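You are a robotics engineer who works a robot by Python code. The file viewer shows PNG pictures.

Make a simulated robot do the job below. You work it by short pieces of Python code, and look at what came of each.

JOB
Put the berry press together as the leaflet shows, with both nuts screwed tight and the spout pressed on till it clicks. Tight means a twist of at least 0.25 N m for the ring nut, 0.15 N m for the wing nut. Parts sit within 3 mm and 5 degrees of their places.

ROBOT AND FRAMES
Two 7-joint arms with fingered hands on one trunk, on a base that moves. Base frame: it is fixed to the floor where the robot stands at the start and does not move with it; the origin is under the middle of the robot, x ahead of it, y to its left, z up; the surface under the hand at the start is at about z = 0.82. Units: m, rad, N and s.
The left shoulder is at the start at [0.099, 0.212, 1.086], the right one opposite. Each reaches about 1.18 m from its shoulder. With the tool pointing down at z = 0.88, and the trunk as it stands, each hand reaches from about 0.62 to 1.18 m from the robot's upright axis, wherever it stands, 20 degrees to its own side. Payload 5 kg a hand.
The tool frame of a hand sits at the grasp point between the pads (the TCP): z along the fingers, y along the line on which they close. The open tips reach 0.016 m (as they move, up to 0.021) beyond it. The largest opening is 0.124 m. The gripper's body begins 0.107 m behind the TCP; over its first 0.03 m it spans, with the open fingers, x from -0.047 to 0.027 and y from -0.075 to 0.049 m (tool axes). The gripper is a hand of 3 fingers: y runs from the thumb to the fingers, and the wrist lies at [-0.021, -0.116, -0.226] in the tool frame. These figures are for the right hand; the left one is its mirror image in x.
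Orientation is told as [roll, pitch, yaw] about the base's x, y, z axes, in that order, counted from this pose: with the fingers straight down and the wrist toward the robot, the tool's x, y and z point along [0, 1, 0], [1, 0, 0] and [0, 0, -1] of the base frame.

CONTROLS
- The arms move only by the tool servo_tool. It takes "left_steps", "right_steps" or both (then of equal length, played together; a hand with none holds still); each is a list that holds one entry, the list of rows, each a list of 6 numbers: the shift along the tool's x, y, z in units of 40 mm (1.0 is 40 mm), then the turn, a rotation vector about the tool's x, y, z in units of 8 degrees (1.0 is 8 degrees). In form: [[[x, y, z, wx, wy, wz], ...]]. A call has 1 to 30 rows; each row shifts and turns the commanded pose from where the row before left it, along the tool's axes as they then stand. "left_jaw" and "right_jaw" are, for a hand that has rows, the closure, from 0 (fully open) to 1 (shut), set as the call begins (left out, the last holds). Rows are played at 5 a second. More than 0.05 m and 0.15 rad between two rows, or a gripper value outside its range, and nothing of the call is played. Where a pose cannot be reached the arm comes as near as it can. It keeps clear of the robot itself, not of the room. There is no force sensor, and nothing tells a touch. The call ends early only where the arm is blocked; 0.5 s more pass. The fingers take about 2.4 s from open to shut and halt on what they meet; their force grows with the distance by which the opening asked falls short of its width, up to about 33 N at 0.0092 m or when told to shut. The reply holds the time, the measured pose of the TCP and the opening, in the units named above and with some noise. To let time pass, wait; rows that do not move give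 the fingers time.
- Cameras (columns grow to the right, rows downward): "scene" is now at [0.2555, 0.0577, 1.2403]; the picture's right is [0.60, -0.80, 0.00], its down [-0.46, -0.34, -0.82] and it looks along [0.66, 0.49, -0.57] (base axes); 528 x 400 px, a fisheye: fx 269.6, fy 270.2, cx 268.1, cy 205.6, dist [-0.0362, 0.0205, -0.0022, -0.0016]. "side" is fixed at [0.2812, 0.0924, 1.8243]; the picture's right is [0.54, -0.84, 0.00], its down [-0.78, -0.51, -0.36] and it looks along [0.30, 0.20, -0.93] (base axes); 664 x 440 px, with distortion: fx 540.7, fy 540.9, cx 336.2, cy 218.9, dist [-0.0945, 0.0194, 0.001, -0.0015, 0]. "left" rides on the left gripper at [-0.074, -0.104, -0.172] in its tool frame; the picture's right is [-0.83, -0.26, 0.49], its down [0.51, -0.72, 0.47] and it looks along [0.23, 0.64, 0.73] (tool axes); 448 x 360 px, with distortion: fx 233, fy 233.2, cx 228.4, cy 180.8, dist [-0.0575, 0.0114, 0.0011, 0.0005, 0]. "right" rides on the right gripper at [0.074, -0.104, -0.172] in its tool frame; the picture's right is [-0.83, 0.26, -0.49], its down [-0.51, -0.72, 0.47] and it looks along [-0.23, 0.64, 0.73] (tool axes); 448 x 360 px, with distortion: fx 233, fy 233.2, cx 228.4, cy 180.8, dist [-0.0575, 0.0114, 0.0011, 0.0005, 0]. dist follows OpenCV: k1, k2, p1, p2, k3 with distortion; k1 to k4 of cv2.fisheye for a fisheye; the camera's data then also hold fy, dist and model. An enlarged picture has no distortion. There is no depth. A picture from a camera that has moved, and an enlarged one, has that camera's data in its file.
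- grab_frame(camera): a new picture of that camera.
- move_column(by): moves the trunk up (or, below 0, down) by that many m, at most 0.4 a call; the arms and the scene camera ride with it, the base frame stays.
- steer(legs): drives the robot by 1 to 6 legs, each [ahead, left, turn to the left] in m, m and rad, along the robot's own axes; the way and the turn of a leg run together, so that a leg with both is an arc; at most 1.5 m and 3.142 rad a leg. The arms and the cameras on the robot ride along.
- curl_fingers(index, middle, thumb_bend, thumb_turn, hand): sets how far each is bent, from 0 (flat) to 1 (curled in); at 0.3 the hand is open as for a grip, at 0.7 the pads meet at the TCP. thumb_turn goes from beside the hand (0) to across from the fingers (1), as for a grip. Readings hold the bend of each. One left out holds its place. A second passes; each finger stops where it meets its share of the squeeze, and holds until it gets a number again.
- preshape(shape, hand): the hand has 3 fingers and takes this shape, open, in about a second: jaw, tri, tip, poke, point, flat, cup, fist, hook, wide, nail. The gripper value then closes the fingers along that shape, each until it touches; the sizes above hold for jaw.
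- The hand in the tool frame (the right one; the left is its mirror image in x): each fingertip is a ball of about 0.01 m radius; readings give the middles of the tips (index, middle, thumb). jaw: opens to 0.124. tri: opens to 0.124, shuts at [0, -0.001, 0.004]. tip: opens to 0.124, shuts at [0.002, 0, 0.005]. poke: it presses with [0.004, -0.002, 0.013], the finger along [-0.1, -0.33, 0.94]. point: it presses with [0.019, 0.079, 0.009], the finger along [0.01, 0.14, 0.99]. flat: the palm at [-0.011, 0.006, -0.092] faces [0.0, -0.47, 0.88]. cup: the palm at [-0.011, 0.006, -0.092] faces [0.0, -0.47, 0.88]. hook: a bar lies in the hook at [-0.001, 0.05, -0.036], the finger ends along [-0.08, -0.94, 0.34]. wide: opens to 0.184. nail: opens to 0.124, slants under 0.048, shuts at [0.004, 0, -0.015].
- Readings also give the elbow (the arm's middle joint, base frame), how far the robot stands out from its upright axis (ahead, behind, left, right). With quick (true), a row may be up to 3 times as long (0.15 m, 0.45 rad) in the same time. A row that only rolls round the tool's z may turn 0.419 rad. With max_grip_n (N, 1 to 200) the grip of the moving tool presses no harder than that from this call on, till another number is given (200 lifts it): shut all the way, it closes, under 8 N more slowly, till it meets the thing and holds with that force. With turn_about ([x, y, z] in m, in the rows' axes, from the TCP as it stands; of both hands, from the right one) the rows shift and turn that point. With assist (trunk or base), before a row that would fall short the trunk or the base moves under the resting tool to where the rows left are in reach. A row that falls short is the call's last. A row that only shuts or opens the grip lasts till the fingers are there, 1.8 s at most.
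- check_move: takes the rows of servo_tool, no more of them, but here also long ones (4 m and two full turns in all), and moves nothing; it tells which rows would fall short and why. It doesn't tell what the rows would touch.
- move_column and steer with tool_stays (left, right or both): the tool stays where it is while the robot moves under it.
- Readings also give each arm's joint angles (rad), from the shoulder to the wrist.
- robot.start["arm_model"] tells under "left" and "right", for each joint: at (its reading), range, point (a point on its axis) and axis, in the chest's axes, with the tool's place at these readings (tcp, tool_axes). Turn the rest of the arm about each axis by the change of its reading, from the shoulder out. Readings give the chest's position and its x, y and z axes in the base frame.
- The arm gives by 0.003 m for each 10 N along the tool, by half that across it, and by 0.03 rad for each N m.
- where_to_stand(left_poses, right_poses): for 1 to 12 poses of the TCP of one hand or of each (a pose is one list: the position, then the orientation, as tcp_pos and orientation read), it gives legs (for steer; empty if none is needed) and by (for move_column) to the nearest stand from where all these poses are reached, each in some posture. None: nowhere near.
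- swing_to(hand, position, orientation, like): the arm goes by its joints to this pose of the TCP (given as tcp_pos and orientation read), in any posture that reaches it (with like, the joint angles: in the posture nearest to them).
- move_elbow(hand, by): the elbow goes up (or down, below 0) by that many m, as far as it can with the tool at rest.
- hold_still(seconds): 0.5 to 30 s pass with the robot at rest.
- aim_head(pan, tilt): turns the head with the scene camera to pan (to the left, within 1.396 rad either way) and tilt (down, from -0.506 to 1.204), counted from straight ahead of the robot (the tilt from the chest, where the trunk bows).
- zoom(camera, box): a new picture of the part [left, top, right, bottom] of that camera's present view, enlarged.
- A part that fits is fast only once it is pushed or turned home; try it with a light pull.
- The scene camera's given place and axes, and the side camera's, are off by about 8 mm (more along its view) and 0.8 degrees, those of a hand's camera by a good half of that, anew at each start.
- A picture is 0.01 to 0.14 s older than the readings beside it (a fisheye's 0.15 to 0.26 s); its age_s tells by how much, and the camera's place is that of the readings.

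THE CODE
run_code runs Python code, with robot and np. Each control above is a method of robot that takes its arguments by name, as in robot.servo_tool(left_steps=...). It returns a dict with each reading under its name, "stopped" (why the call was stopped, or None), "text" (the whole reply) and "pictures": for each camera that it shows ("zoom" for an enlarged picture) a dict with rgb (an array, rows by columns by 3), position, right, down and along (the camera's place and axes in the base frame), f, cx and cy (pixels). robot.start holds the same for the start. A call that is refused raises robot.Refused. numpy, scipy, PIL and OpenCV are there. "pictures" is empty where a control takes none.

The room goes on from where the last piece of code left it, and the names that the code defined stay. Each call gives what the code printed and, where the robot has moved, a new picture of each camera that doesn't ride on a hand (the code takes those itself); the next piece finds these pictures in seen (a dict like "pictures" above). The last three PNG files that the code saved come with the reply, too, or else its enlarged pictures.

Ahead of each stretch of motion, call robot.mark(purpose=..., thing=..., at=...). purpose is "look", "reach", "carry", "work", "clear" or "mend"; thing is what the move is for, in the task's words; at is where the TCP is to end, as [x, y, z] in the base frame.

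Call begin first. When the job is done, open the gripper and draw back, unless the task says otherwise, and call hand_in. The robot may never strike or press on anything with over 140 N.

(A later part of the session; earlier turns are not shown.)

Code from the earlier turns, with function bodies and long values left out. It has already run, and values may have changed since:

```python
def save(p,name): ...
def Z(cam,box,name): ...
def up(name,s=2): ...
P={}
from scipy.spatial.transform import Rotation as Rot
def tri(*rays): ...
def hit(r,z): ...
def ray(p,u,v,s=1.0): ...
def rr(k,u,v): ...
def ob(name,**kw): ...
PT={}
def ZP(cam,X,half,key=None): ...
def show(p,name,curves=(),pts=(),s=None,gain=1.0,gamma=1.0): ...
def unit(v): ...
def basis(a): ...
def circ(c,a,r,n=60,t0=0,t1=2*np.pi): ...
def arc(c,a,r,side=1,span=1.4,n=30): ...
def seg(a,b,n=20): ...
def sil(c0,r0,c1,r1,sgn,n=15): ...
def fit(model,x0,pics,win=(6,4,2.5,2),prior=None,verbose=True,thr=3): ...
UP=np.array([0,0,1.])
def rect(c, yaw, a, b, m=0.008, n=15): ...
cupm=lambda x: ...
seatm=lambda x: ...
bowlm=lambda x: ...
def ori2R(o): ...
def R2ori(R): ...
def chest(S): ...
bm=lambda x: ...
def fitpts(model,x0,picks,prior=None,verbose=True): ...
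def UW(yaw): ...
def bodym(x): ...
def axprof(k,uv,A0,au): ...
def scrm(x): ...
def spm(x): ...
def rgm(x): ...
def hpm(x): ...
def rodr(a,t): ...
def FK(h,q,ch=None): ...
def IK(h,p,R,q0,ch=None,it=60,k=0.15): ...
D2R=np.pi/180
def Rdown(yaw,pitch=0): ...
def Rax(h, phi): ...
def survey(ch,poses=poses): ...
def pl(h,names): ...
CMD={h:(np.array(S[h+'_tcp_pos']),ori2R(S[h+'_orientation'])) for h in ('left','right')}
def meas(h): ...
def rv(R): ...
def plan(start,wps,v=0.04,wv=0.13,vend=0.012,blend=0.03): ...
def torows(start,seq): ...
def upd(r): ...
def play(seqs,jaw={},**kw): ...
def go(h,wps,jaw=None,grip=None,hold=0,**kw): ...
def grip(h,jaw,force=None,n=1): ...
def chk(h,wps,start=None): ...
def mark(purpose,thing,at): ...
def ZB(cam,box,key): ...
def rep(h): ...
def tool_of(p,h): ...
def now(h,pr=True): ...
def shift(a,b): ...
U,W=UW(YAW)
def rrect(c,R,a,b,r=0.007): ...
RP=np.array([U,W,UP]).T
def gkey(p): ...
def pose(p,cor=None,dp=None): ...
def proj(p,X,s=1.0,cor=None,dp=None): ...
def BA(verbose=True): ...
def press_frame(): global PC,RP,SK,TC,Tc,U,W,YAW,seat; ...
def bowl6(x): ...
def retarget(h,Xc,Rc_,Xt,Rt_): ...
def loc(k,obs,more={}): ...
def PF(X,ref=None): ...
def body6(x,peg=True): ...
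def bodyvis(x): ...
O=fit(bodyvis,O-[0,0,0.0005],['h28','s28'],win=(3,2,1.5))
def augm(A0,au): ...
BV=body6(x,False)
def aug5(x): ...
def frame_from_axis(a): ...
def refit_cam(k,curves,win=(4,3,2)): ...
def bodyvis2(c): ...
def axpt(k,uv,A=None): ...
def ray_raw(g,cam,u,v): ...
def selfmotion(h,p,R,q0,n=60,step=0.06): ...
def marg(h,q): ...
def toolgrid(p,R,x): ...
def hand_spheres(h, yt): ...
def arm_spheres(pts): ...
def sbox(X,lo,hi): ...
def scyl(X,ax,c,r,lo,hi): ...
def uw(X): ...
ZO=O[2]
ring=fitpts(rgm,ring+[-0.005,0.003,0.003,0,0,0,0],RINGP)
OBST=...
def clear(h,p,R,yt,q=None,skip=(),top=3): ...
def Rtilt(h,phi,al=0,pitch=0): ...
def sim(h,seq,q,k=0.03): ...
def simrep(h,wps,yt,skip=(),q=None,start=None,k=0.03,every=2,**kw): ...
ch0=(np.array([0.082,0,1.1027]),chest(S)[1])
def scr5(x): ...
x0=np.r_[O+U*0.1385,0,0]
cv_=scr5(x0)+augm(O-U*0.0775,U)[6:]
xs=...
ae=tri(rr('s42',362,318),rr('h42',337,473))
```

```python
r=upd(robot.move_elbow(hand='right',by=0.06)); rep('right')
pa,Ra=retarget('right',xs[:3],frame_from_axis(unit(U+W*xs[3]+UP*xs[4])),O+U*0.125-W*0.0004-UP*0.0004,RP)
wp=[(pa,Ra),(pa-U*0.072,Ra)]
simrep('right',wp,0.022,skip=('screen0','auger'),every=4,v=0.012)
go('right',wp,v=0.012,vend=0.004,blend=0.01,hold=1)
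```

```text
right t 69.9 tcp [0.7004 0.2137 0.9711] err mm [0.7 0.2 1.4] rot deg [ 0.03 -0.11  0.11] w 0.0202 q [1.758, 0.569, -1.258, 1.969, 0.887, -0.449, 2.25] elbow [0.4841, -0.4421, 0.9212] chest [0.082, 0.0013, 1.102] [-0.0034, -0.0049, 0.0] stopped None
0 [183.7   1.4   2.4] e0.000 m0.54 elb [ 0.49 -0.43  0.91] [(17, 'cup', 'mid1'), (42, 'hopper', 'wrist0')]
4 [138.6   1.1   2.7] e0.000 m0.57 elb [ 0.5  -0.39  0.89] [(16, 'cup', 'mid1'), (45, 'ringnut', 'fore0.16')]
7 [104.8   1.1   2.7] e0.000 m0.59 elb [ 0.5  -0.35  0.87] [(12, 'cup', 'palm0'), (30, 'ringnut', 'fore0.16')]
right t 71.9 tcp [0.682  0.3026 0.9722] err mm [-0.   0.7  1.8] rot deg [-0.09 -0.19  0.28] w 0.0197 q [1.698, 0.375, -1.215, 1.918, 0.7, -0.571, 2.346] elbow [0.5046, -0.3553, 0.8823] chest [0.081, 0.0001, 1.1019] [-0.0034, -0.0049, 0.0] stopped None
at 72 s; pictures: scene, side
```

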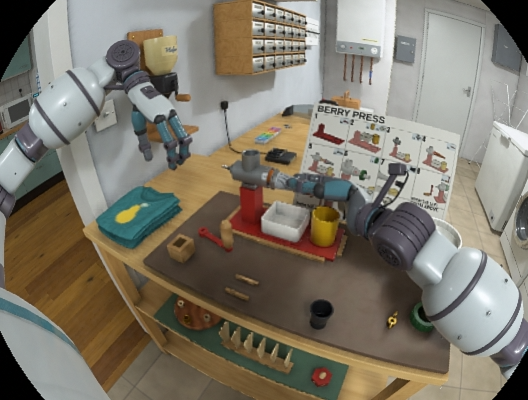

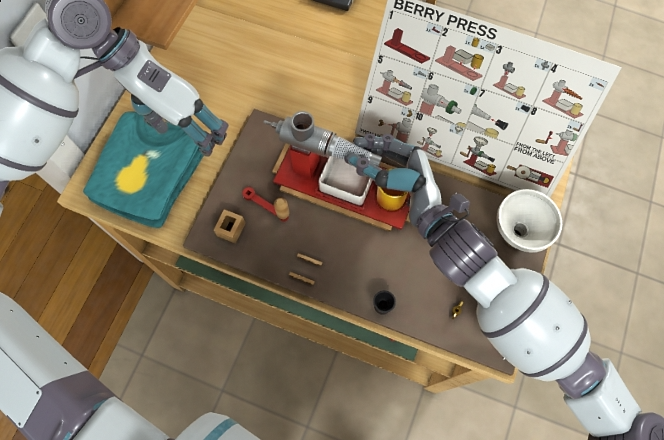

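```python
now('right'); ZP('side',O+U*0.075,0.055,'s43'); ZP('scene',O+U*0.075,0.07,'h43'); x0=np.r_[O+U*0.053,0,0]
show('s43','a.png',scr5(x0)+BV,gamma=0.9); show('h43','b.png',scr5(x0)+BV,gamma=0.9)
```

```text
now right [0.683  0.303  0.9717] err mm [1.  1.  1.3] rot deg [-0.15 -0.21  0.06]
at 72 s; pictures: a.png, b.png
```

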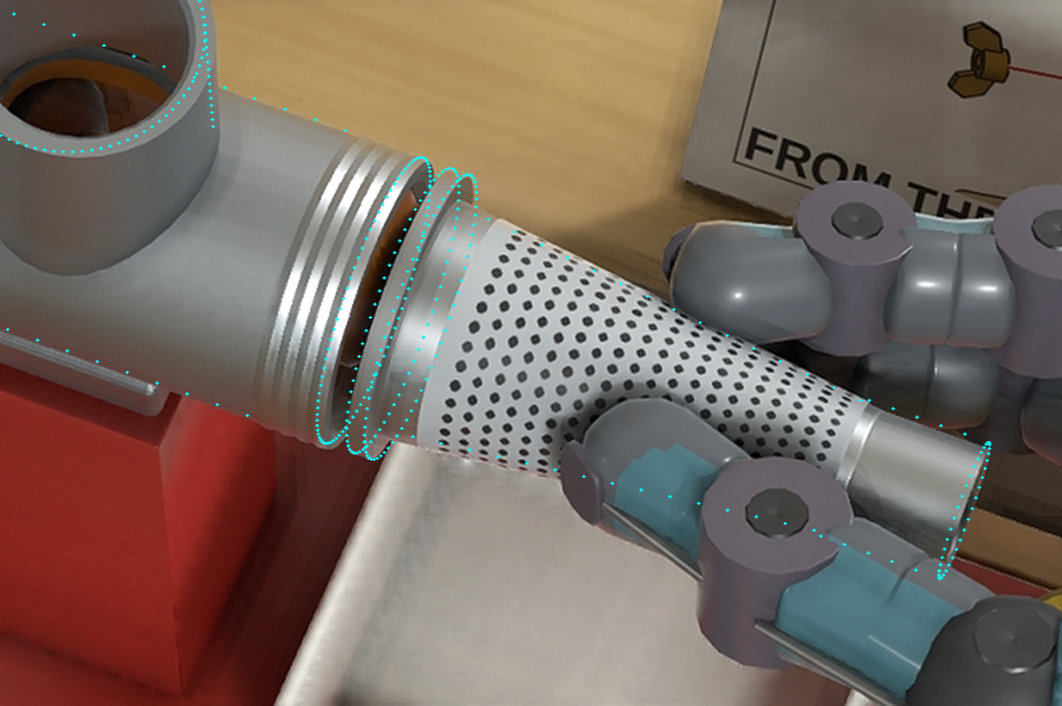

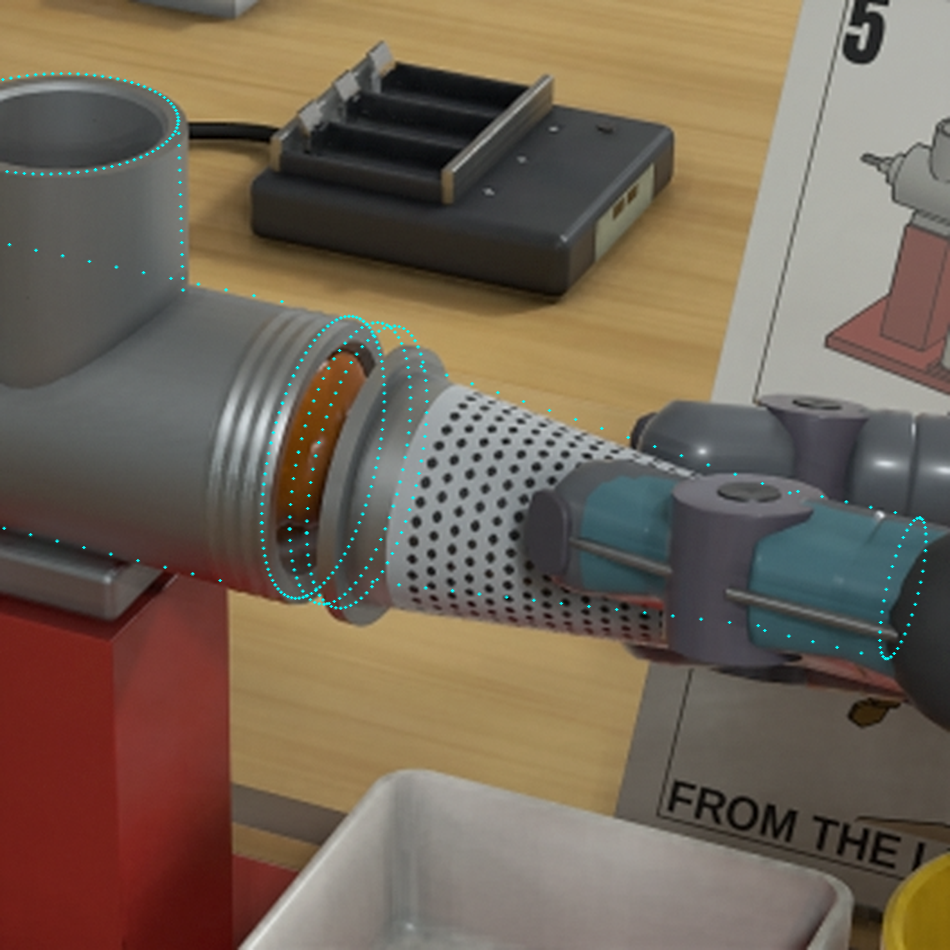

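```python
def statics(k):
    u,w,z=RP.T; L=lambda a,b,h:O+u*a+w*b+z*h
    return [circ(L(0,0,0.0502),z,0.02,60),sil(L(0.022,0,0),0.0235,L(0.033,0,0),0.0235,1,6),sil(L(0.022,0,0),0.0235,L(0.033,0,0),0.0235,-1,6),sil(L(0,0,0.027),0.02,L(0,0,0.045),0.02,1,6),sil(L(0,0,0.027),0.02,L(0,0,0.045),0.02,-1,6),
            seg(PT['post_FL'],PT['post_FR'],15),seg(PT['post_FR'],PT['post_FR']-UP*0.08,15),seg(PT['post_BR']-UP*0.012,PT['post_BR']-UP*0.05,15)]
refit_cam('h43',statics('h43'),win=(6,4,3,2))
SP={'s43':[(453,168),(474,185),(395,290),(360,400),(370,459),(505,221),(620,276),(860,399),(430,450),(550,476),(900,415),(970,441)],
    'h43':[(410,346),(442,375),(345,430),(316,550),(355,624),(470,388),(600,438),(410,609),(600,636)]}
xs=fitpts(scr5,np.r_[O+U*0.055-UP*0.002,0,0],SP); print('flange',PF(xs[:3]),xs[3:]/D2R)
show('s43','a.png',scr5(xs)+statics(0),gamma=0.9); show('h43','b.png',scr5(xs)+BV+statics(0),gamma=0.9)
```

```text
cam h43 [ 0.2 -0.2  0.2  0.1 -0.  -0.1]
fitpts [ 0.6735  0.3514  0.964  -0.0096 -0.004 ] res [ 9.8  0.2  1.2  3.9  3.6 -3.2 -5.6 -3.1  8.9  5.7 -0.3  0.1 -1.1  6.5 -3.1  3.1 -0.3 -9.  -5.5  6.7 10.1]
flange [54.7  2.  -3.7] [-0.5496 -0.2276]
at 72 s; pictures: a.png, b.png
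```

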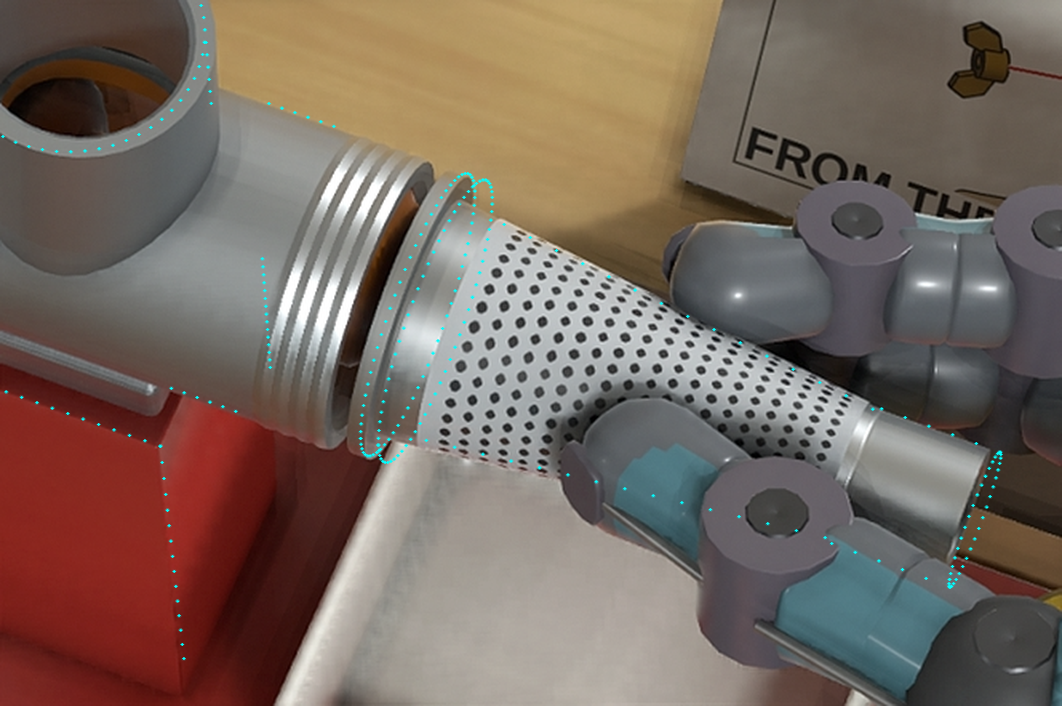

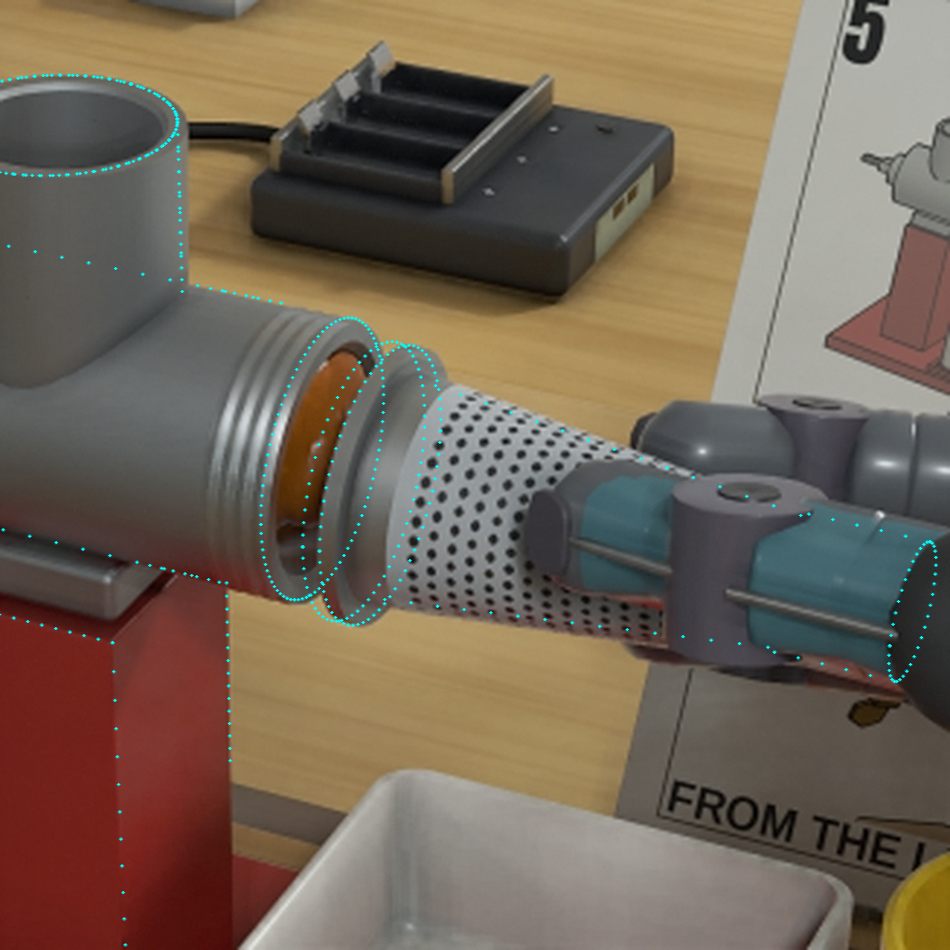

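```python
def scrS(x,sh):
    a=unit(U+W*x[3]+UP*x[4]); c=lambda s:x[:3]+a*s; rf,r0,r1,L=sh
    return [circ(c(0.0028),a,rf,70),circ(c(0.0),a,rf,70),circ(c(L),a,0.0111,40)]+[sil(c(0.009),r0,c(L-0.021),r1,g) for g in(1,-1)]+[sil(c(L-0.019),0.0111,c(L),0.0111,g,6) for g in(1,-1)]
SP={'s43':[(453,168),(474,185),(395,285),(360,390),(348,440),(370,459),(505,221),(620,276),(760,345),(860,399),(430,450),(550,476),(900,415),(970,441),(987,460),(968,510)],
    'h43':[(410,346),(442,375),(375,372),(345,430),(325,500),(316,560),(355,624),(470,388),(600,438),(410,609),(600,636)]}
x=fitpts(lambda x:scrS(x[:5],x[5:]),np.r_[O+U*0.0535-UP*0.002,0,0,0.0232,0.0188,0.011,0.0935],SP); xs=x[:5]; SH=x[5:]; print('flange',PF(xs[:3]),xs[3:]/D2R,SH)
ZP('side',O+U*0.0,0.062,'s44'); ZP('scene',O+U*0.0,0.075,'h44'); refit_cam('h44',statics(0)[5:])
def bodyv(x):
    R=RP@Rot.from_rotvec(x[3:6]).as_matrix(); u,w,z=R.T; L=lambda a,b,h:x[:3]+u*a+w*b+z*h
    return [circ(L(0,0,0.0502),z,0.02,60)]+[sil(L(0.022,0,0),0.0235,L(0.033,0,0),0.0235,g,6) for g in(1,-1)]+[sil(L(-0.036,0,0),0.0235,L(-0.028,0,0),0.0235,g,6) for g in(1,-1)]+[sil(L(0,0,0.027),0.02,L(0,0,0.045),0.02,g,6) for g in(1,-1)]+[arc(L(-0.0496,0,0),u,0.0111,1,1.2,12)]
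xB=fit(bodyv,np.r_[O,0,0,0],['s44','h44'],win=(5,3,2)); print(PF(xB[:3]),xB[3:]/D2R)
show('s43','a.png',scrS(xs,SH),gamma=0.9); show('h43','b.png',scrS(xs,SH),gamma=0.9); show('h44','c.png',bodyv(xB))
```

```text
fitpts [ 0.6729  0.3525  0.9643  0.0189 -0.0458  0.0236  0.0193  0.0113  0.0929] res [ 3.9 -5.3  1.7  3.7  7.3  3.   4.1  0.9 -1.2  1.5 -0.9 -1.5  1.3  2.2  1.  -1.  -1.7 -4.5 -6.3 -5.8 -5.5 -2.9  6.1 -2.7 -4.1 -2.6 -0.9]
flange [53.4  1.6 -3.4] [ 1.0803 -2.6244] [0.0236 0.0193 0.0113 0.0929]
cam h44 [ 0.1 -0.1  0.1  0.  -0.  -0.1]
fit [ 0.6611  0.4039  0.9677 -0.0039  0.0229  0.011 ] med res 0.19 n 206
[ 0.7 -0.3 -0. ] [-0.2228  1.3143  0.6316]
at 72 s; pictures: a.png, b.png, c.png
```

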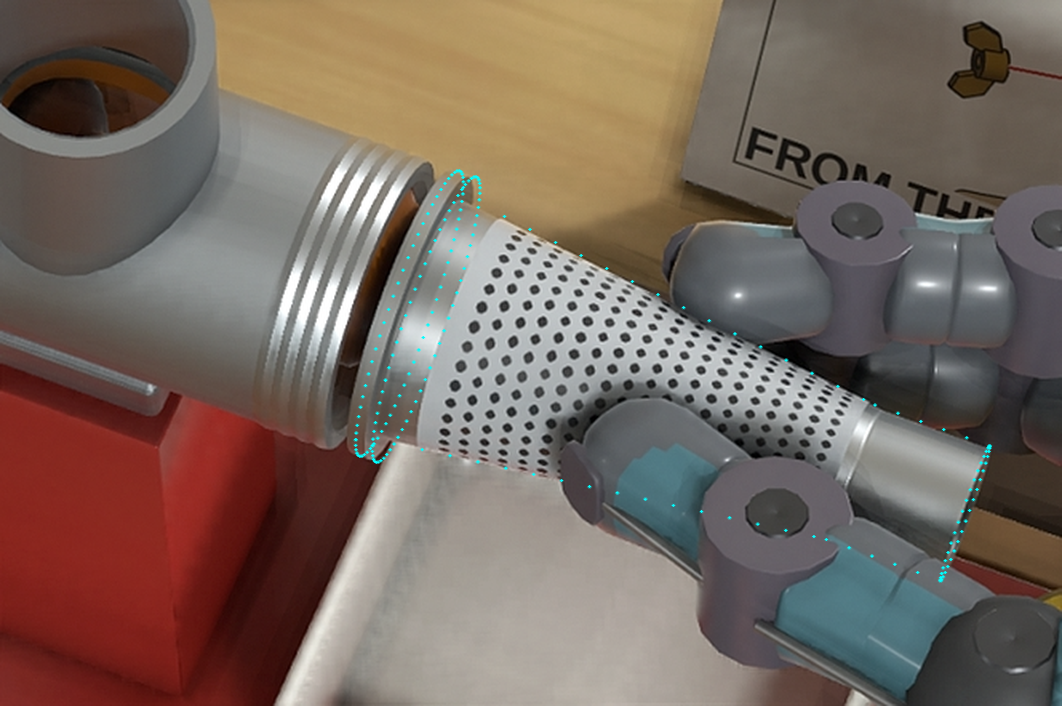

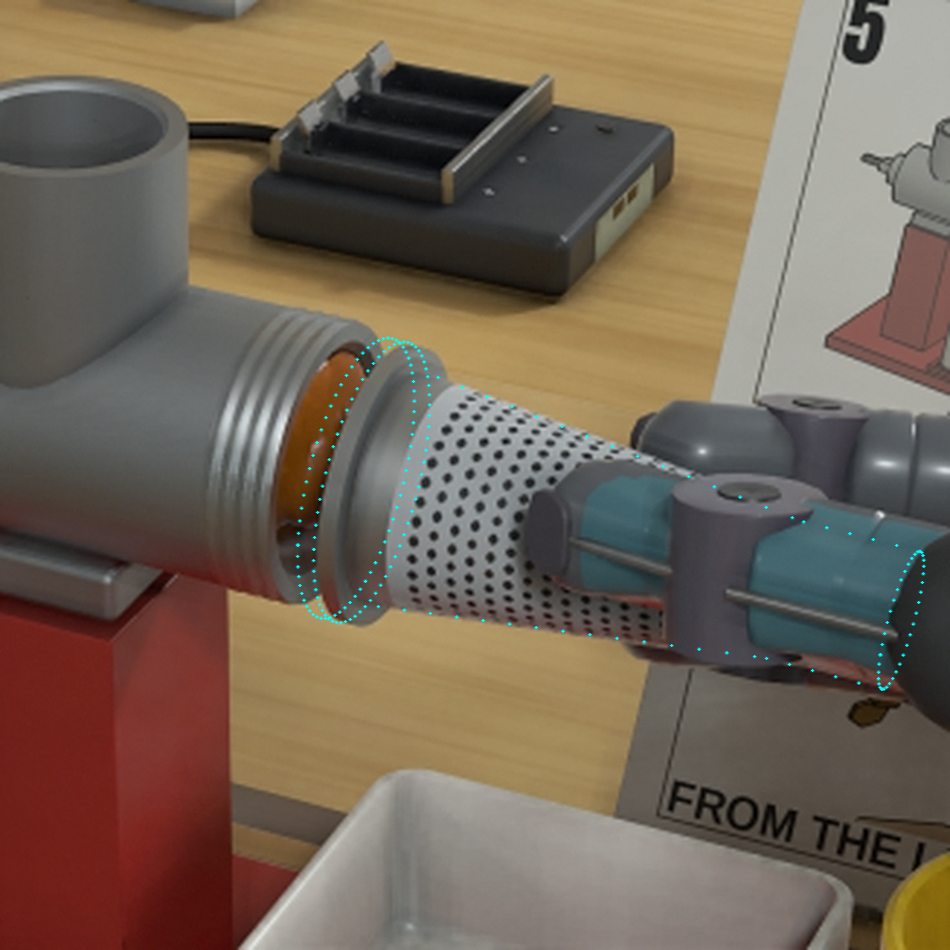

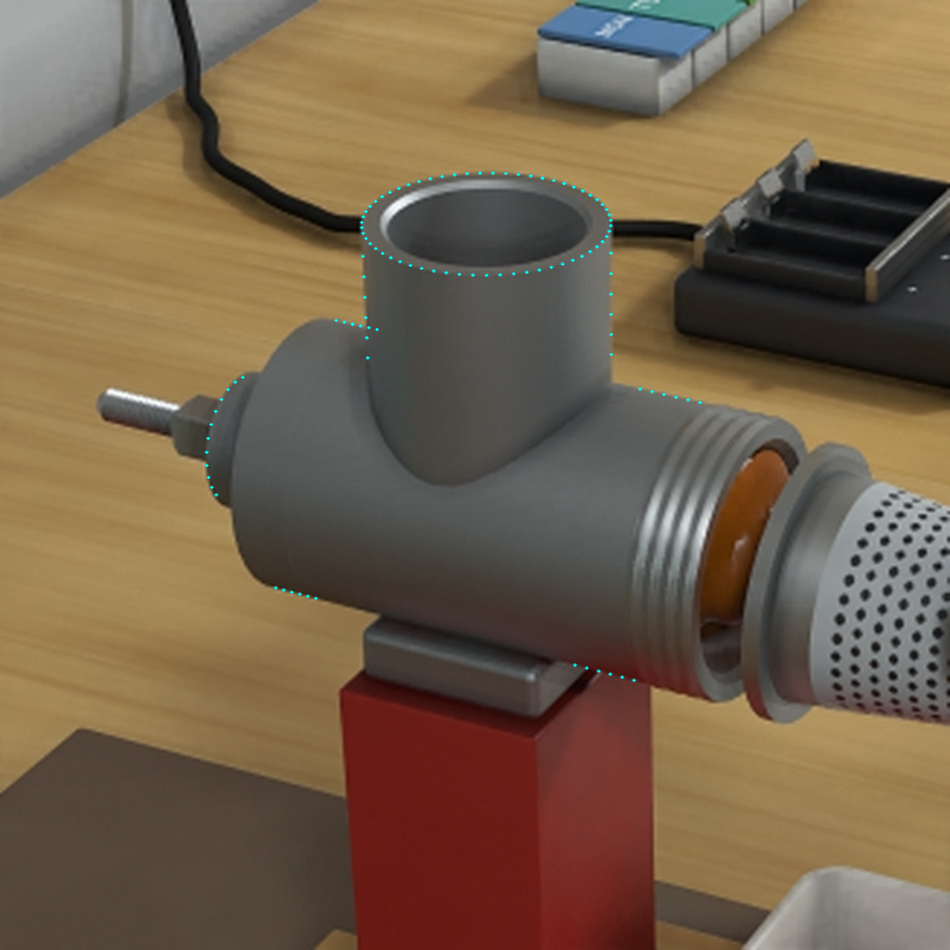

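```python
upd(robot.hold_still(seconds=0.5)); now('right')
ZP('side',O+U*0.075,0.055,'s45'); ZP('scene',O+U*0.075,0.07,'h45'); refit_cam('h45',statics(0)[5:])
print(P['h45']['age_s'],P['s45']['age_s'])
show('s45','a.png',gamma=0.9); show('h45','b.png',gamma=0.9)
```

```text
now right [0.683  0.3025 0.9728] err mm [1.  0.6 2.4] rot deg [-0.14 -0.25 -0.01]
cam h45 [ 0.2 -0.1  0.1  0.  -0.  -0.1]
0.239 0.052
at 72 s; pictures: scene, side, a.png, b.png
```

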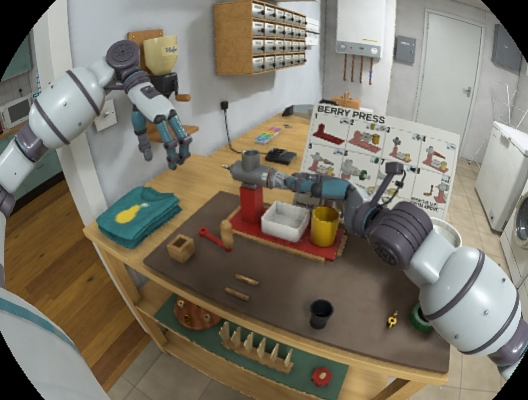

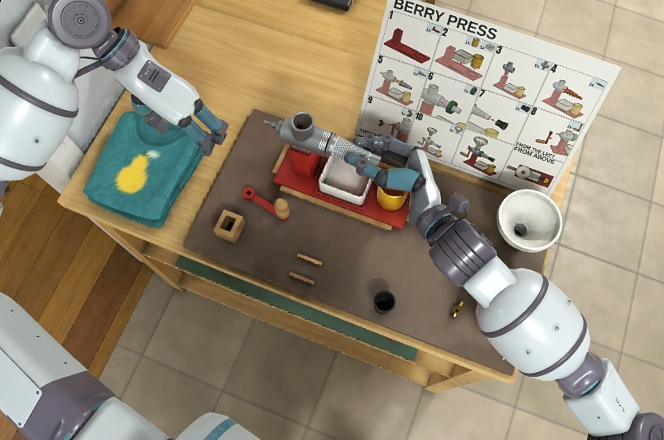

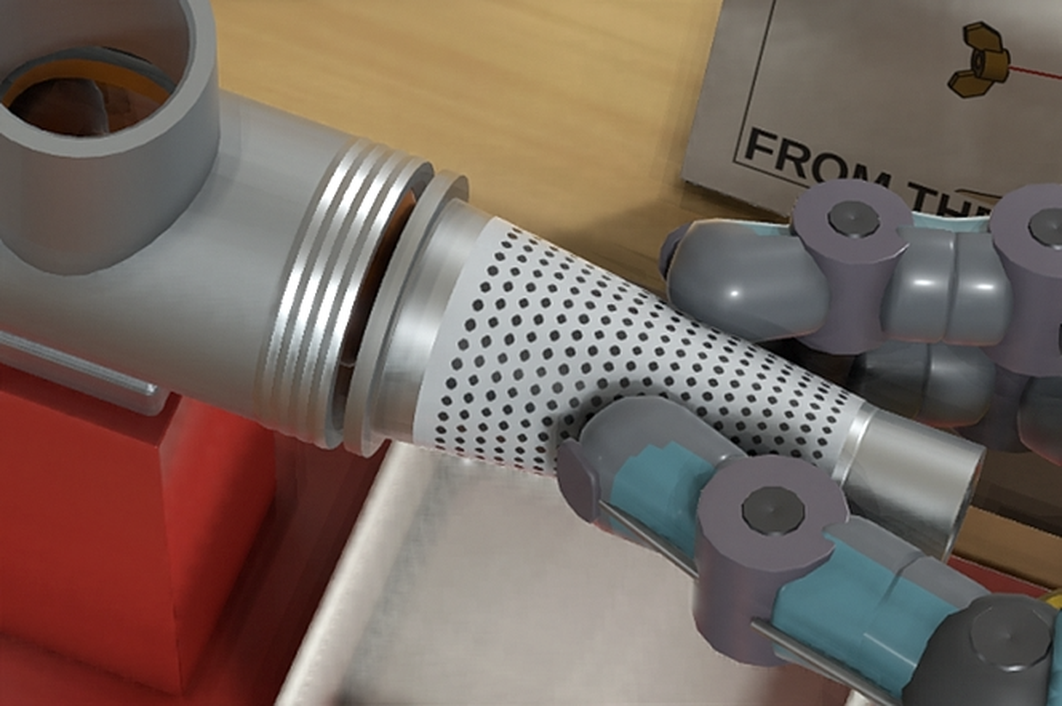

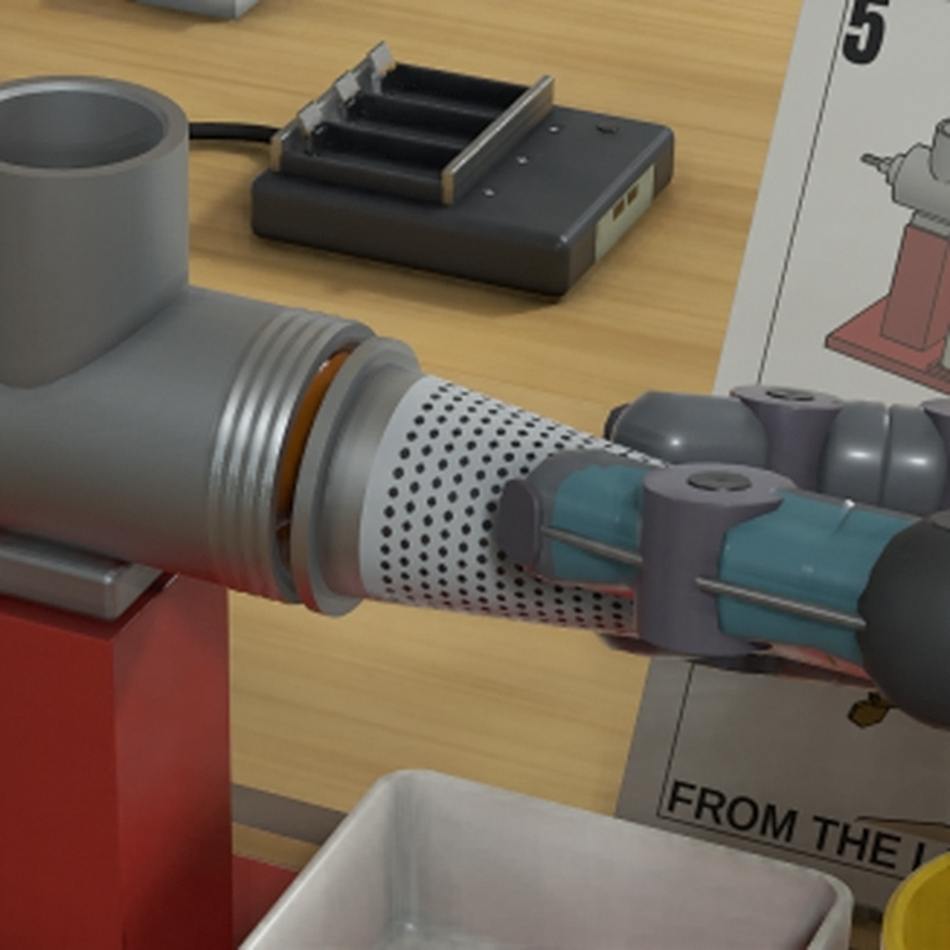

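```python
SP={'s45':[(448,170),(468,185),(392,275),(358,380),(344,440),(365,457),(502,219),(618,275),(757,343),(857,397),(428,448),(548,474),(900,414),(968,441),(985,458),(966,508)],
    'h45':[(383,336),(417,358),(350,362),(320,415),(299,490),(291,560),(330,615),(445,380),(575,428),(385,599),(600,628)]}
x=fitpts(lambda x:scrS(x[:5],x[5:]),np.r_[O+U*0.0525-UP*0.001,0,0,0.0232,0.0188,0.011,0.0935],SP); xs=x[:5]; SH=x[5:]; print('flange',PF(xs[:3]),xs[3:]/D2R,SH)
Rb_=RP@Rot.from_rotvec(xB[3:]).as_matrix(); print('mouth',PF(xB[:3]+Rb_[:,0]*0.0481))
show('h45','b.png',scrS(xs,SH)+[circ(xB[:3]+Rb_[:,0]*0.0481,Rb_[:,0],0.0235)],gamma=0.9)
```

```text
fitpts [ 0.6717  0.3537  0.966   0.0109 -0.0324  0.0235  0.0189  0.0116  0.094 ] res [-2.2 -1.4 -5.8 -5.5 -0.7 -1.3 -0.9 -2.1 -2.8  1.3  0.3 -2.1 -0.8  1.6  1.3 -1.3 -1.   2.3  3.7  7.1  7.8 -4.7  0.9  2.2  2.   1.1  0.4]
flange [52.   0.7 -1.8] [ 0.625  -1.8592] [0.0235 0.0189 0.0116 0.094 ]
mouth [48.8  0.2 -1.1]
at 72 s; pictures: b.png
```

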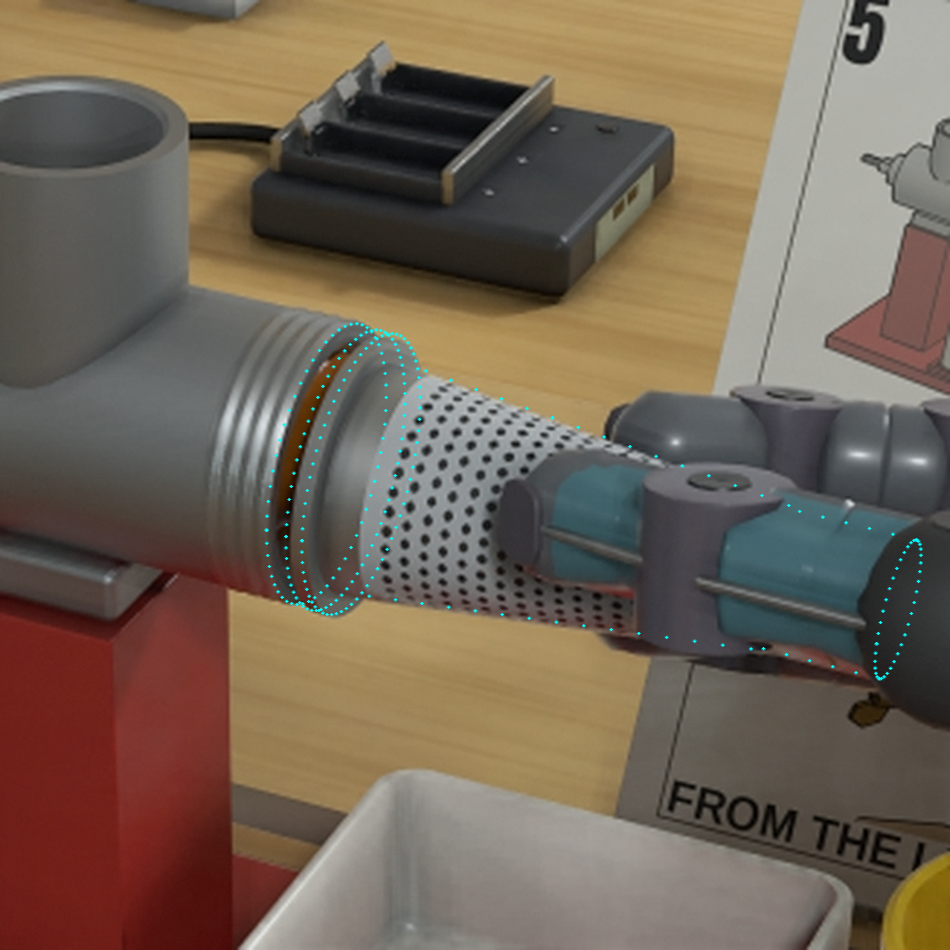

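```python
pa,Ra=retarget('right',xs[:3],frame_from_axis(unit(U+W*xs[3]+UP*xs[4])),O+U*0.051-UP*0.0005,frame_from_axis(unit(U-UP*0.005)))
print(PF(pa,CMD['right'][0]))
mark('work','screen',pa-U*0.003)
go('right',[(pa,Ra),(pa-U*0.0048,Ra)],v=0.002,wv=0.015,vend=0.002,blend=0,hold=3)
now('right'); ZP('side',O+U*0.06,0.06,'s46'); ZP('scene',O+U*0.05,0.085,'h46'); refit_cam('h46',statics(0)[5:]); x0=np.r_[O+U*0.0481,0,0]
show('s46','a.png',scrS(x0,SH)+BV[:1],gamma=0.9); show('h46','b.png',scrS(x0,SH)+BV[:1],gamma=0.9)
```

```text
[-1.1 -1.3  2.7]
right t 74.2 tcp [0.6805 0.3073 0.9754] err mm [ 0.8 -0.2  2.3] rot deg [-0.05  0.02  0.13] w 0.0205 q [1.7, 0.361, -1.208, 1.929, 0.681, -0.62, 2.36] elbow [0.508, -0.3524, 0.8842] chest [0.0813, -0.0003, 1.1019] [-0.0034, -0.0049, 0.0] stopped None
now right [0.6801 0.3072 0.9739] err mm [ 0.4 -0.3  0.8] rot deg [ 0.03 -0.09 -0.19]
cam h46 [ 0.2 -0.1  0.1  0.1 -0.  -0.1]
at 74 s; pictures: scene, side, a.png, b.png
```

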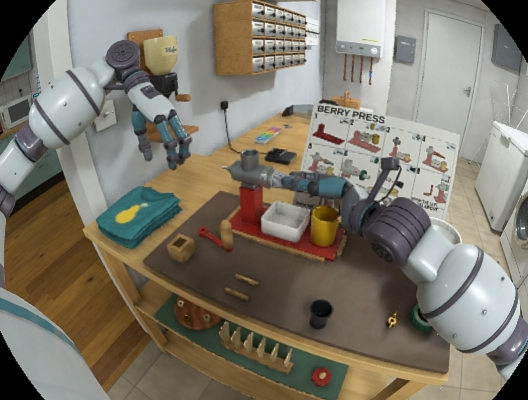

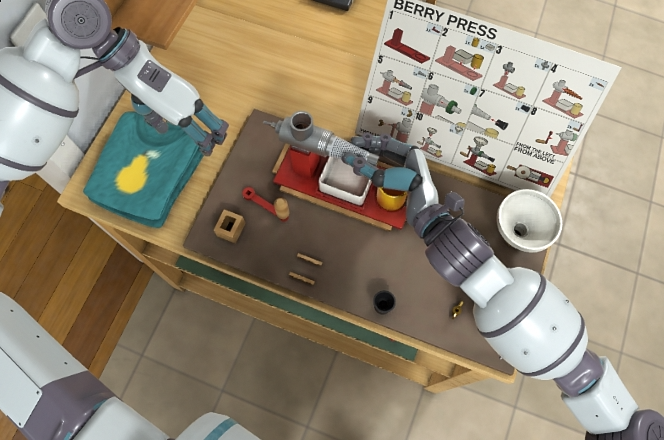

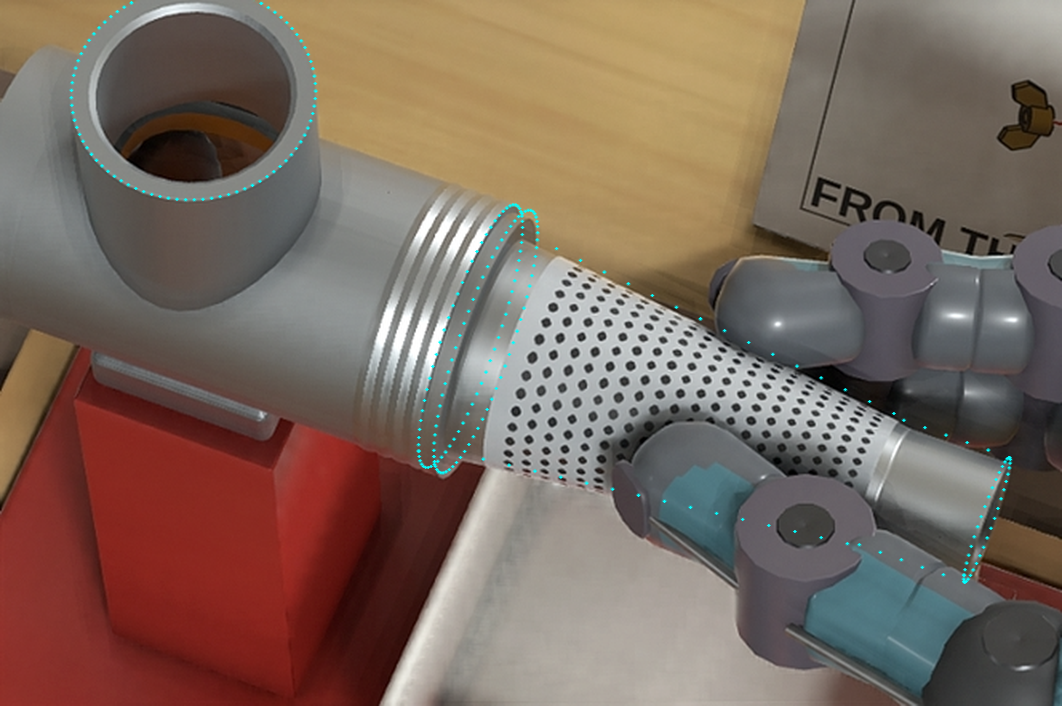

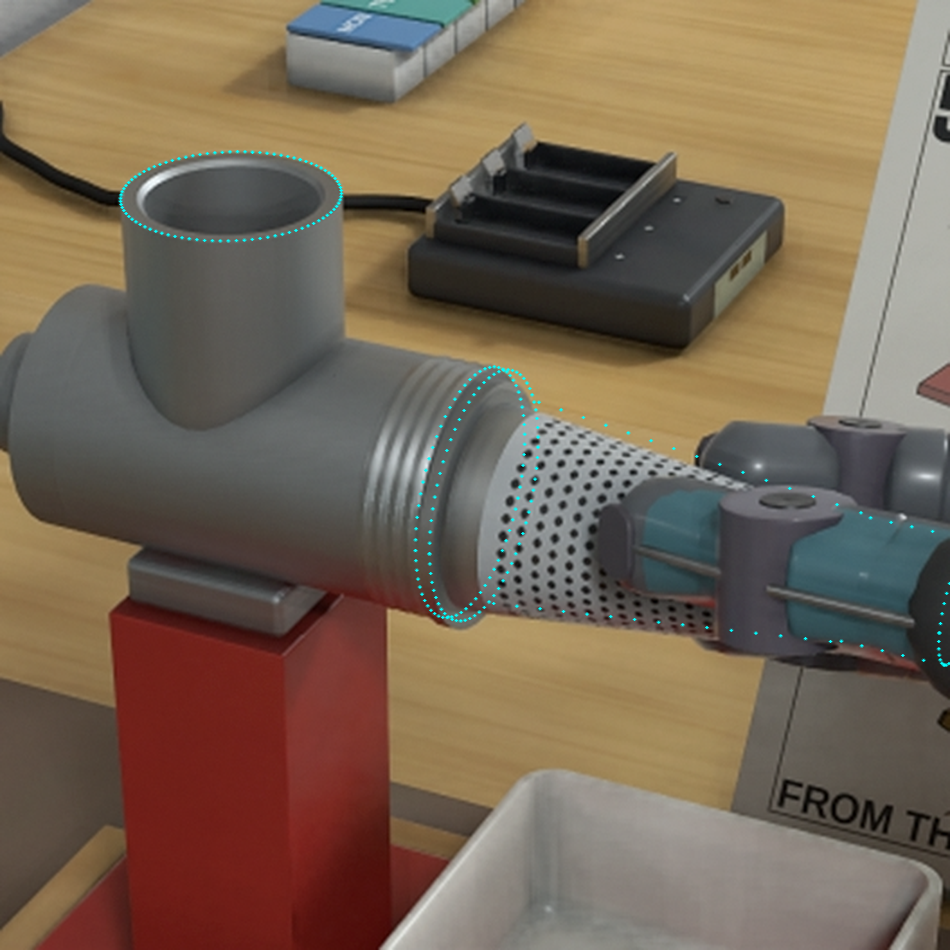

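```python
OBST.pop('screen0'); OBST.pop('auger')
def scone(X):
    r=np.interp(X[:,0],[0.048,0.051,0.0511,0.057,0.121,0.142],[0.0235,0.0235,0.019,0.0189,0.0115,0.0111]); q=np.c_[np.hypot(X[:,1],X[:,2]-ZO)-r,np.abs(X[:,0]-0.095)-0.047]
    return np.linalg.norm(np.maximum(q,0),axis=1)+np.minimum(q.max(1),0)
OBST['screen']=scone
GC=np.array([-0.0025,-0.001,0.0045])   # middle of the tripod in the right tool frame
def ringpose(u_,phi,al,pitch=0):
    R=Rtilt('right',phi,al,pitch); return O+U*u_-R@GC,R
def clear2(h,p,R,yt,q=None,skip=(),top=2):
    return [c for c in clear(h,p,R,yt,q,skip,8) if not (c[1] in('barrel','screen') and c[2] in('idx2','mid2','thumb3'))][:top]
for al in (20,25,35,45):
    print('alpha',al); q=np.array([1.9,0.3,-1.3,1.9,0.7,-0.7,2.3])
    for phi in (-45,-30,-15,0,30,60,80,95,110,125):
        p,R=ringpose(0.046,phi,al); q,e,m,pts=IK('right',p,R,q,ch0,k=0.05)
        print('  ',phi,'e%.3f m%.2f'%(e,m),'wrist z %.2f elbow z %.2f'%(pts[5][2],pts[3][2]),clear2('right',p,R,0.044,q,skip=('ringnut',),top=3))
```

```text
alpha 20
   -45 e0.000 m0.65 wrist z 0.93 elbow z 0.81 [(-29, 'wing', 'fore0.16'), (-28, 'mat', 'fore0.23'), (-21, 'table', 'fore0.32')]
   -30 e0.000 m0.63 wrist z 0.96 elbow z 0.86 [(7, 'wing', 'fore0.16'), (13, 'mat', 'fore0.23'), (19, 'post', 'thumb3')]
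   -15 e0.000 m0.62 wrist z 1.00 elbow z 0.90 [(24, 'post', 'thumb3'), (28, 'neck', 'idx2'), (40, 'wing', 'fore0.16')]
   0 e0.000 m0.64 wrist z 1.03 elbow z 0.93 [(30, 'post', 'mid2'), (31, 'neck', 'thumb3'), (44, 'boss', 'thumb3')]
   30 e0.000 m0.65 wrist z 1.08 elbow z 0.98 [(23, 'post', 'mid2'), (26, 'neck', 'thumb3'), (37, 'bowl', 'mid1')]
   60 e0.000 m0.59 wrist z 1.10 elbow z 1.00 [(13, 'bowl', 'mid0'), (15, 'post', 'idx2'), (18, 'neck', 'thumb3')]
   80 e0.000 m0.54 wrist z 1.09 elbow z 1.00 [(8, 'cup', 'mid0'), (9, 'bowl', 'mid0'), (13, 'post', 'idx2')]
   95 e0.000 m0.50 wrist z 1.08 elbow z 0.99 [(-2, 'cup', 'mid0'), (9, 'bowl', 'mid0'), (13, 'post', 'idx2')]
   110 e0.000 m0.46 wrist z 1.05 elbow z 0.98 [(-9, 'cup', 'mid0'), (5, 'bowl', 'mid0'), (13, 'post', 'idx2')]
   125 e0.000 m0.42 wrist z 1.03 elbow z 0.96 [(-10, 'cup', 'mid0'), (2, 'hopper', 'fore0.20'), (7, 'bowl', 'idx0')]
alpha 25
   -45 e0.000 m0.63 wrist z 0.94 elbow z 0.84 [(-14, 'wing', 'fore0.16'), (-9, 'mat', 'fore0.23'), (-1, 'table', 'fore0.23')]
   -30 e0.000 m0.60 wrist z 0.98 elbow z 0.88 [(19, 'post', 'thumb3'), (23, 'neck', 'idx2'), (23, 'wing', 'fore0.16')]
   -15 e0.000 m0.61 wrist z 1.02 elbow z 0.92 [(24, 'post', 'thumb3'), (28, 'neck', 'idx2'), (44, 'boss', 'thumb3')]
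   0 e0.000 m0.64 wrist z 1.05 elbow z 0.95 [(30, 'post', 'thumb3'), (31, 'neck', 'thumb3'), (44, 'boss', 'thumb3')]
   30 e0.000 m0.63 wrist z 1.09 elbow z 1.00 [(22, 'post', 'idx2'), (26, 'neck', 'thumb3'), (39, 'bowl', 'mid1')]
   60 e0.000 m0.56 wrist z 1.11 elbow z 1.01 [(14, 'post', 'idx2'), (16, 'bowl', 'mid0'), (17, 'neck', 'thumb3')]
   80 e0.000 m0.51 wrist z 1.09 elbow z 1.01 [(5, 'bowl', 'mid0'), (12, 'post', 'idx2'), (14, 'neck', 'thumb3')]
   95 e0.000 m0.46 wrist z 1.08 elbow z 1.00 [(4, 'cup', 'mid0'), (10, 'bowl', 'mid0'), (12, 'post', 'idx2')]
   110 e0.000 m0.42 wrist z 1.05 elbow z 0.98 [(-5, 'cup', 'mid0'), (7, 'bowl', 'mid1'), (12, 'post', 'idx2')]
   125 e0.000 m0.38 wrist z 1.02 elbow z 0.96 [(-9, 'cup', 'mid0'), (-5, 'hopper', 'fore0.20'), (3, 'bowl', 'idx0')]
alpha 35
   -45 e0.000 m0.57 wrist z 0.97 elbow z 0.89 [(16, 'post', 'thumb3'), (17, 'neck', 'idx2'), (17, 'wing', 'fore0.16')]
   -30 e0.000 m0.56 wrist z 1.01 elbow z 0.92 [(19, 'post', 'thumb3'), (22, 'neck', 'idx2'), (42, 'boss', 'idx2')]
   -15 e0.000 m0.59 wrist z 1.05 elbow z 0.95 [(24, 'post', 'thumb3'), (27, 'neck', 'idx2'), (42, 'boss', 'idx2')]
   0 e0.000 m0.63 wrist z 1.08 elbow z 0.98 [(30, 'neck', 'idx2'), (30, 'post', 'thumb3'), (42, 'boss', 'idx2')]
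   30 e0.000 m0.58 wrist z 1.13 elbow z 1.02 [(20, 'post', 'idx2'), (26, 'neck', 'thumb3'), (42, 'boss', 'idx2')]
   60 e0.000 m0.50 wrist z 1.13 elbow z 1.03 [(12, 'post', 'idx2'), (17, 'neck', 'thumb3'), (20, 'bowl', 'mid1')]
   80 e0.000 m0.43 wrist z 1.10 elbow z 1.02 [(6, 'bowl', 'mid0'), (10, 'post', 'idx2'), (13, 'neck', 'thumb3')]
   95 e0.000 m0.37 wrist z 1.07 elbow z 1.01 [(6, 'bowl', 'mid0'), (10, 'post', 'idx2'), (13, 'neck', 'thumb3')]
   110 e0.000 m0.32 wrist z 1.04 elbow z 0.99 [(6, 'bowl', 'mid0'), (6, 'cup', 'palm0'), (10, 'post', 'idx2')]
   125 e0.000 m0.25 wrist z 0.99 elbow z 0.97 [(-18, 'leaflet', 'cam0'), (-9, 'hopper', 'fore0.20'), (-5, 'bowl', 'idx0')]
alpha 45
   -45 e0.000 m0.53 wrist z 0.99 elbow z 0.94 [(15, 'post', 'thumb3'), (16, 'neck', 'idx2'), (41, 'boss', 'idx2')]
   -30 e0.000 m0.54 wrist z 1.04 elbow z 0.96 [(18, 'post', 'thumb3'), (21, 'neck', 'idx2'), (41, 'boss', 'idx2')]
   -15 e0.000 m0.60 wrist z 1.08 elbow z 0.98 [(23, 'post', 'thumb3'), (26, 'neck', 'idx2'), (41, 'boss', 'idx2')]
   0 e0.000 m0.58 wrist z 1.12 elbow z 1.01 [(29, 'neck', 'idx2'), (29, 'post', 'thumb3'), (41, 'boss', 'idx2')]
   30 e0.000 m0.52 wrist z 1.15 elbow z 1.04 [(19, 'post', 'idx2'), (25, 'neck', 'thumb3'), (41, 'boss', 'idx2')]
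   60 e0.000 m0.42 wrist z 1.14 elbow z 1.05 [(10, 'post', 'idx2'), (17, 'neck', 'thumb3'), (21, 'bowl', 'mid1')]
   80 e0.000 m0.34 wrist z 1.11 elbow z 1.05 [(7, 'bowl', 'mid0'), (9, 'post', 'idx2'), (13, 'neck', 'thumb3')]
   95 e0.000 m0.27 wrist z 1.07 elbow z 1.03 [(5, 'bowl', 'mid0'), (9, 'post', 'idx2'), (13, 'neck', 'thumb3')]
   110 e0.000 m0.15 wrist z 1.02 elbow z 1.02 [(-7, 'leaflet', 'wrist0'), (2, 'bowl', 'mid0'), (9, 'post', 'idx2')]
   125 e0.000 m0.03 wrist z 0.98 elbow z 0.99 [(-39, 'leaflet', 'wrist0'), (-9, 'bowl', 'idx0'), (9, 'post', 'idx2')]
at 74 s; pictures: none, as the robot has not moved
```

```python
for al in (15,20,25,30):
    p,R=ringpose(0.045,0,al); sp,lab=hand_spheres('right',0.038); X=(p+sp[:,:3]@R.T-np.r_[O[:2],0])@RP; d=scone(X)-sp[:,3]; ok=np.array([l not in('idx2','mid2','thumb3','idx1','mid1') for l in lab]); j=np.argmin(np.where(ok,d,9)); print(al,round(d[j]*1000),lab[j])
ZP('side',ring[:3],0.05,'s47')
ringc=np.array([ring[0],ring[1],0.8462])
AL=25
for psi in (20,40,60,80):
    R=Rdown(psi*D2R)@rodr(np.array([0,1.,0]),-AL*D2R); p=ringc-R@GC; q,e,m,pts=IK('right',p,R,[1.8,0.8,-1.15,2.3,0.96,-1.4,0.86],ch0)
    print(psi,'e%.3f m%.2f'%(e,m),np.round(q,2),np.round(pts[3],2),clear('right',p,R,0.05,q,skip=('ringnut',),top=4))
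Rg=Rdown(55*D2R)@rodr(np.array([0,1.,0]),-AL*D2R); pgr=ringc-Rg@GC
pa,Ra=CMD['right']; pa=pa+U*0.0012
wp=[(pa+U*0.03+Ra[:,0]*0.02,Ra),(pa+U*0.085+UP*0.05-W*0.01,Rtilt('right',25,12)),(pgr+[0,0.04,0.14],Rdown(55*D2R)@rodr(np.array([0,1.,0]),-5*D2R)),(pgr+[0,0,0.06],Rg)]
q2=simrep('right',wp,0.033,start=(pa,Ra),every=2)
```

```text
15 6 palm0
20 9 palm0
25 14 palm0
30 20 palm0
20 e0.000 m0.17 [ 2.32  0.59 -1.76  2.34  0.84 -1.68  1.27] [ 0.51 -0.45  1.13] [(1, 'mat', 'idx2'), (9, 'table', 'idx2'), (16, 'hopper', 'mid0'), (37, 'wing', 'thumb2')]
40 e0.000 m0.11 [ 2.07  0.73 -1.52  2.4   0.73 -1.54  0.81] [ 0.48 -0.5   1.05] [(1, 'mat', 'idx2'), (9, 'table', 'idx2'), (28, 'hopper', 'mid1'), (38, 'wing', 'idx1')]
60 e0.000 m0.10 [ 1.9   0.84 -1.33  2.41  0.81 -1.31  0.38] [ 0.43 -0.54  1.  ] [(1, 'mat', 'idx2'), (9, 'table', 'idx2'), (19, 'wing', 'idx1'), (46, 'hopper', 'mid1')]
80 e0.000 m0.15 [ 1.84  0.92 -1.24  2.36  1.05 -1.09 -0.08] [ 0.4  -0.57  0.99] [(1, 'mat', 'idx2'), (1, 'wing', 'idx1'), (9, 'table', 'idx2'), (64, 'hopper', 'mid2')]
0 [118.1   4.   16.6] e0.000 m0.58 elb [ 0.51 -0.37  0.9 ] [(8, 'screen', 'mid2'), (31, 'cup', 'mid0')]
2 [179.6  -9.1  50.6] e0.000 m0.55 elb [ 0.52 -0.43  1.  ] [(29, 'screen', 'mid2'), (61, 'cup', 'mid1')]
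4 [214.  -27.1  50.7] e0.000 m0.55 elb [ 0.51 -0.46  1.05] [(61, 'screen', 'idx2'), (70, 'cup', 'mid2')]
6 [243.3 -44.3  46. ] e0.000 m0.54 elb [ 0.5  -0.47  1.07] [(77, 'cup', 'mid2'), (84, 'screen', 'idx2')]
8 [272.5 -61.4  41.2] e0.000 m0.52 elb [ 0.49 -0.49  1.09] [(94, 'cup', 'mid2'), (110, 'hopper', 'mid1')]
10 [301.8 -78.6  36.4] e0.000 m0.49 elb [ 0.48 -0.5   1.11] [(99, 'hopper', 'mid2'), (114, 'cup', 'idx2')]
12 [331.  -95.8  31.7] e0.000 m0.44 elb [ 0.47 -0.51  1.13] [(88, 'hopper', 'mid2'), (133, 'wing', 'thumb3')]
14 [ 360.3 -112.9   26.9] e0.000 m0.38 elb [ 0.46 -0.52  1.14] [(81, 'hopper', 'mid2'), (125, 'wing', 'thumb3')]
16 [ 389.6 -129.6   19.6] e0.000 m0.30 elb [ 0.45 -0.53  1.15] [(79, 'hopper', 'mid2'), (120, 'ringnut', 'thumb3')]
18 [ 417.2 -136.9  -27.1] e0.000 m0.17 elb [ 0.45 -0.54  1.14] [(54, 'hopper', 'mid1'), (74, 'ringnut', 'thumb3')]
20 [ 432.6 -139.8  -58.5] e0.000 m0.10 elb [ 0.45 -0.54  1.13] [(40, 'ringnut', 'idx2'), (47, 'hopper', 'mid1')]
at 74 s; pictures: 290_zoom.png
```

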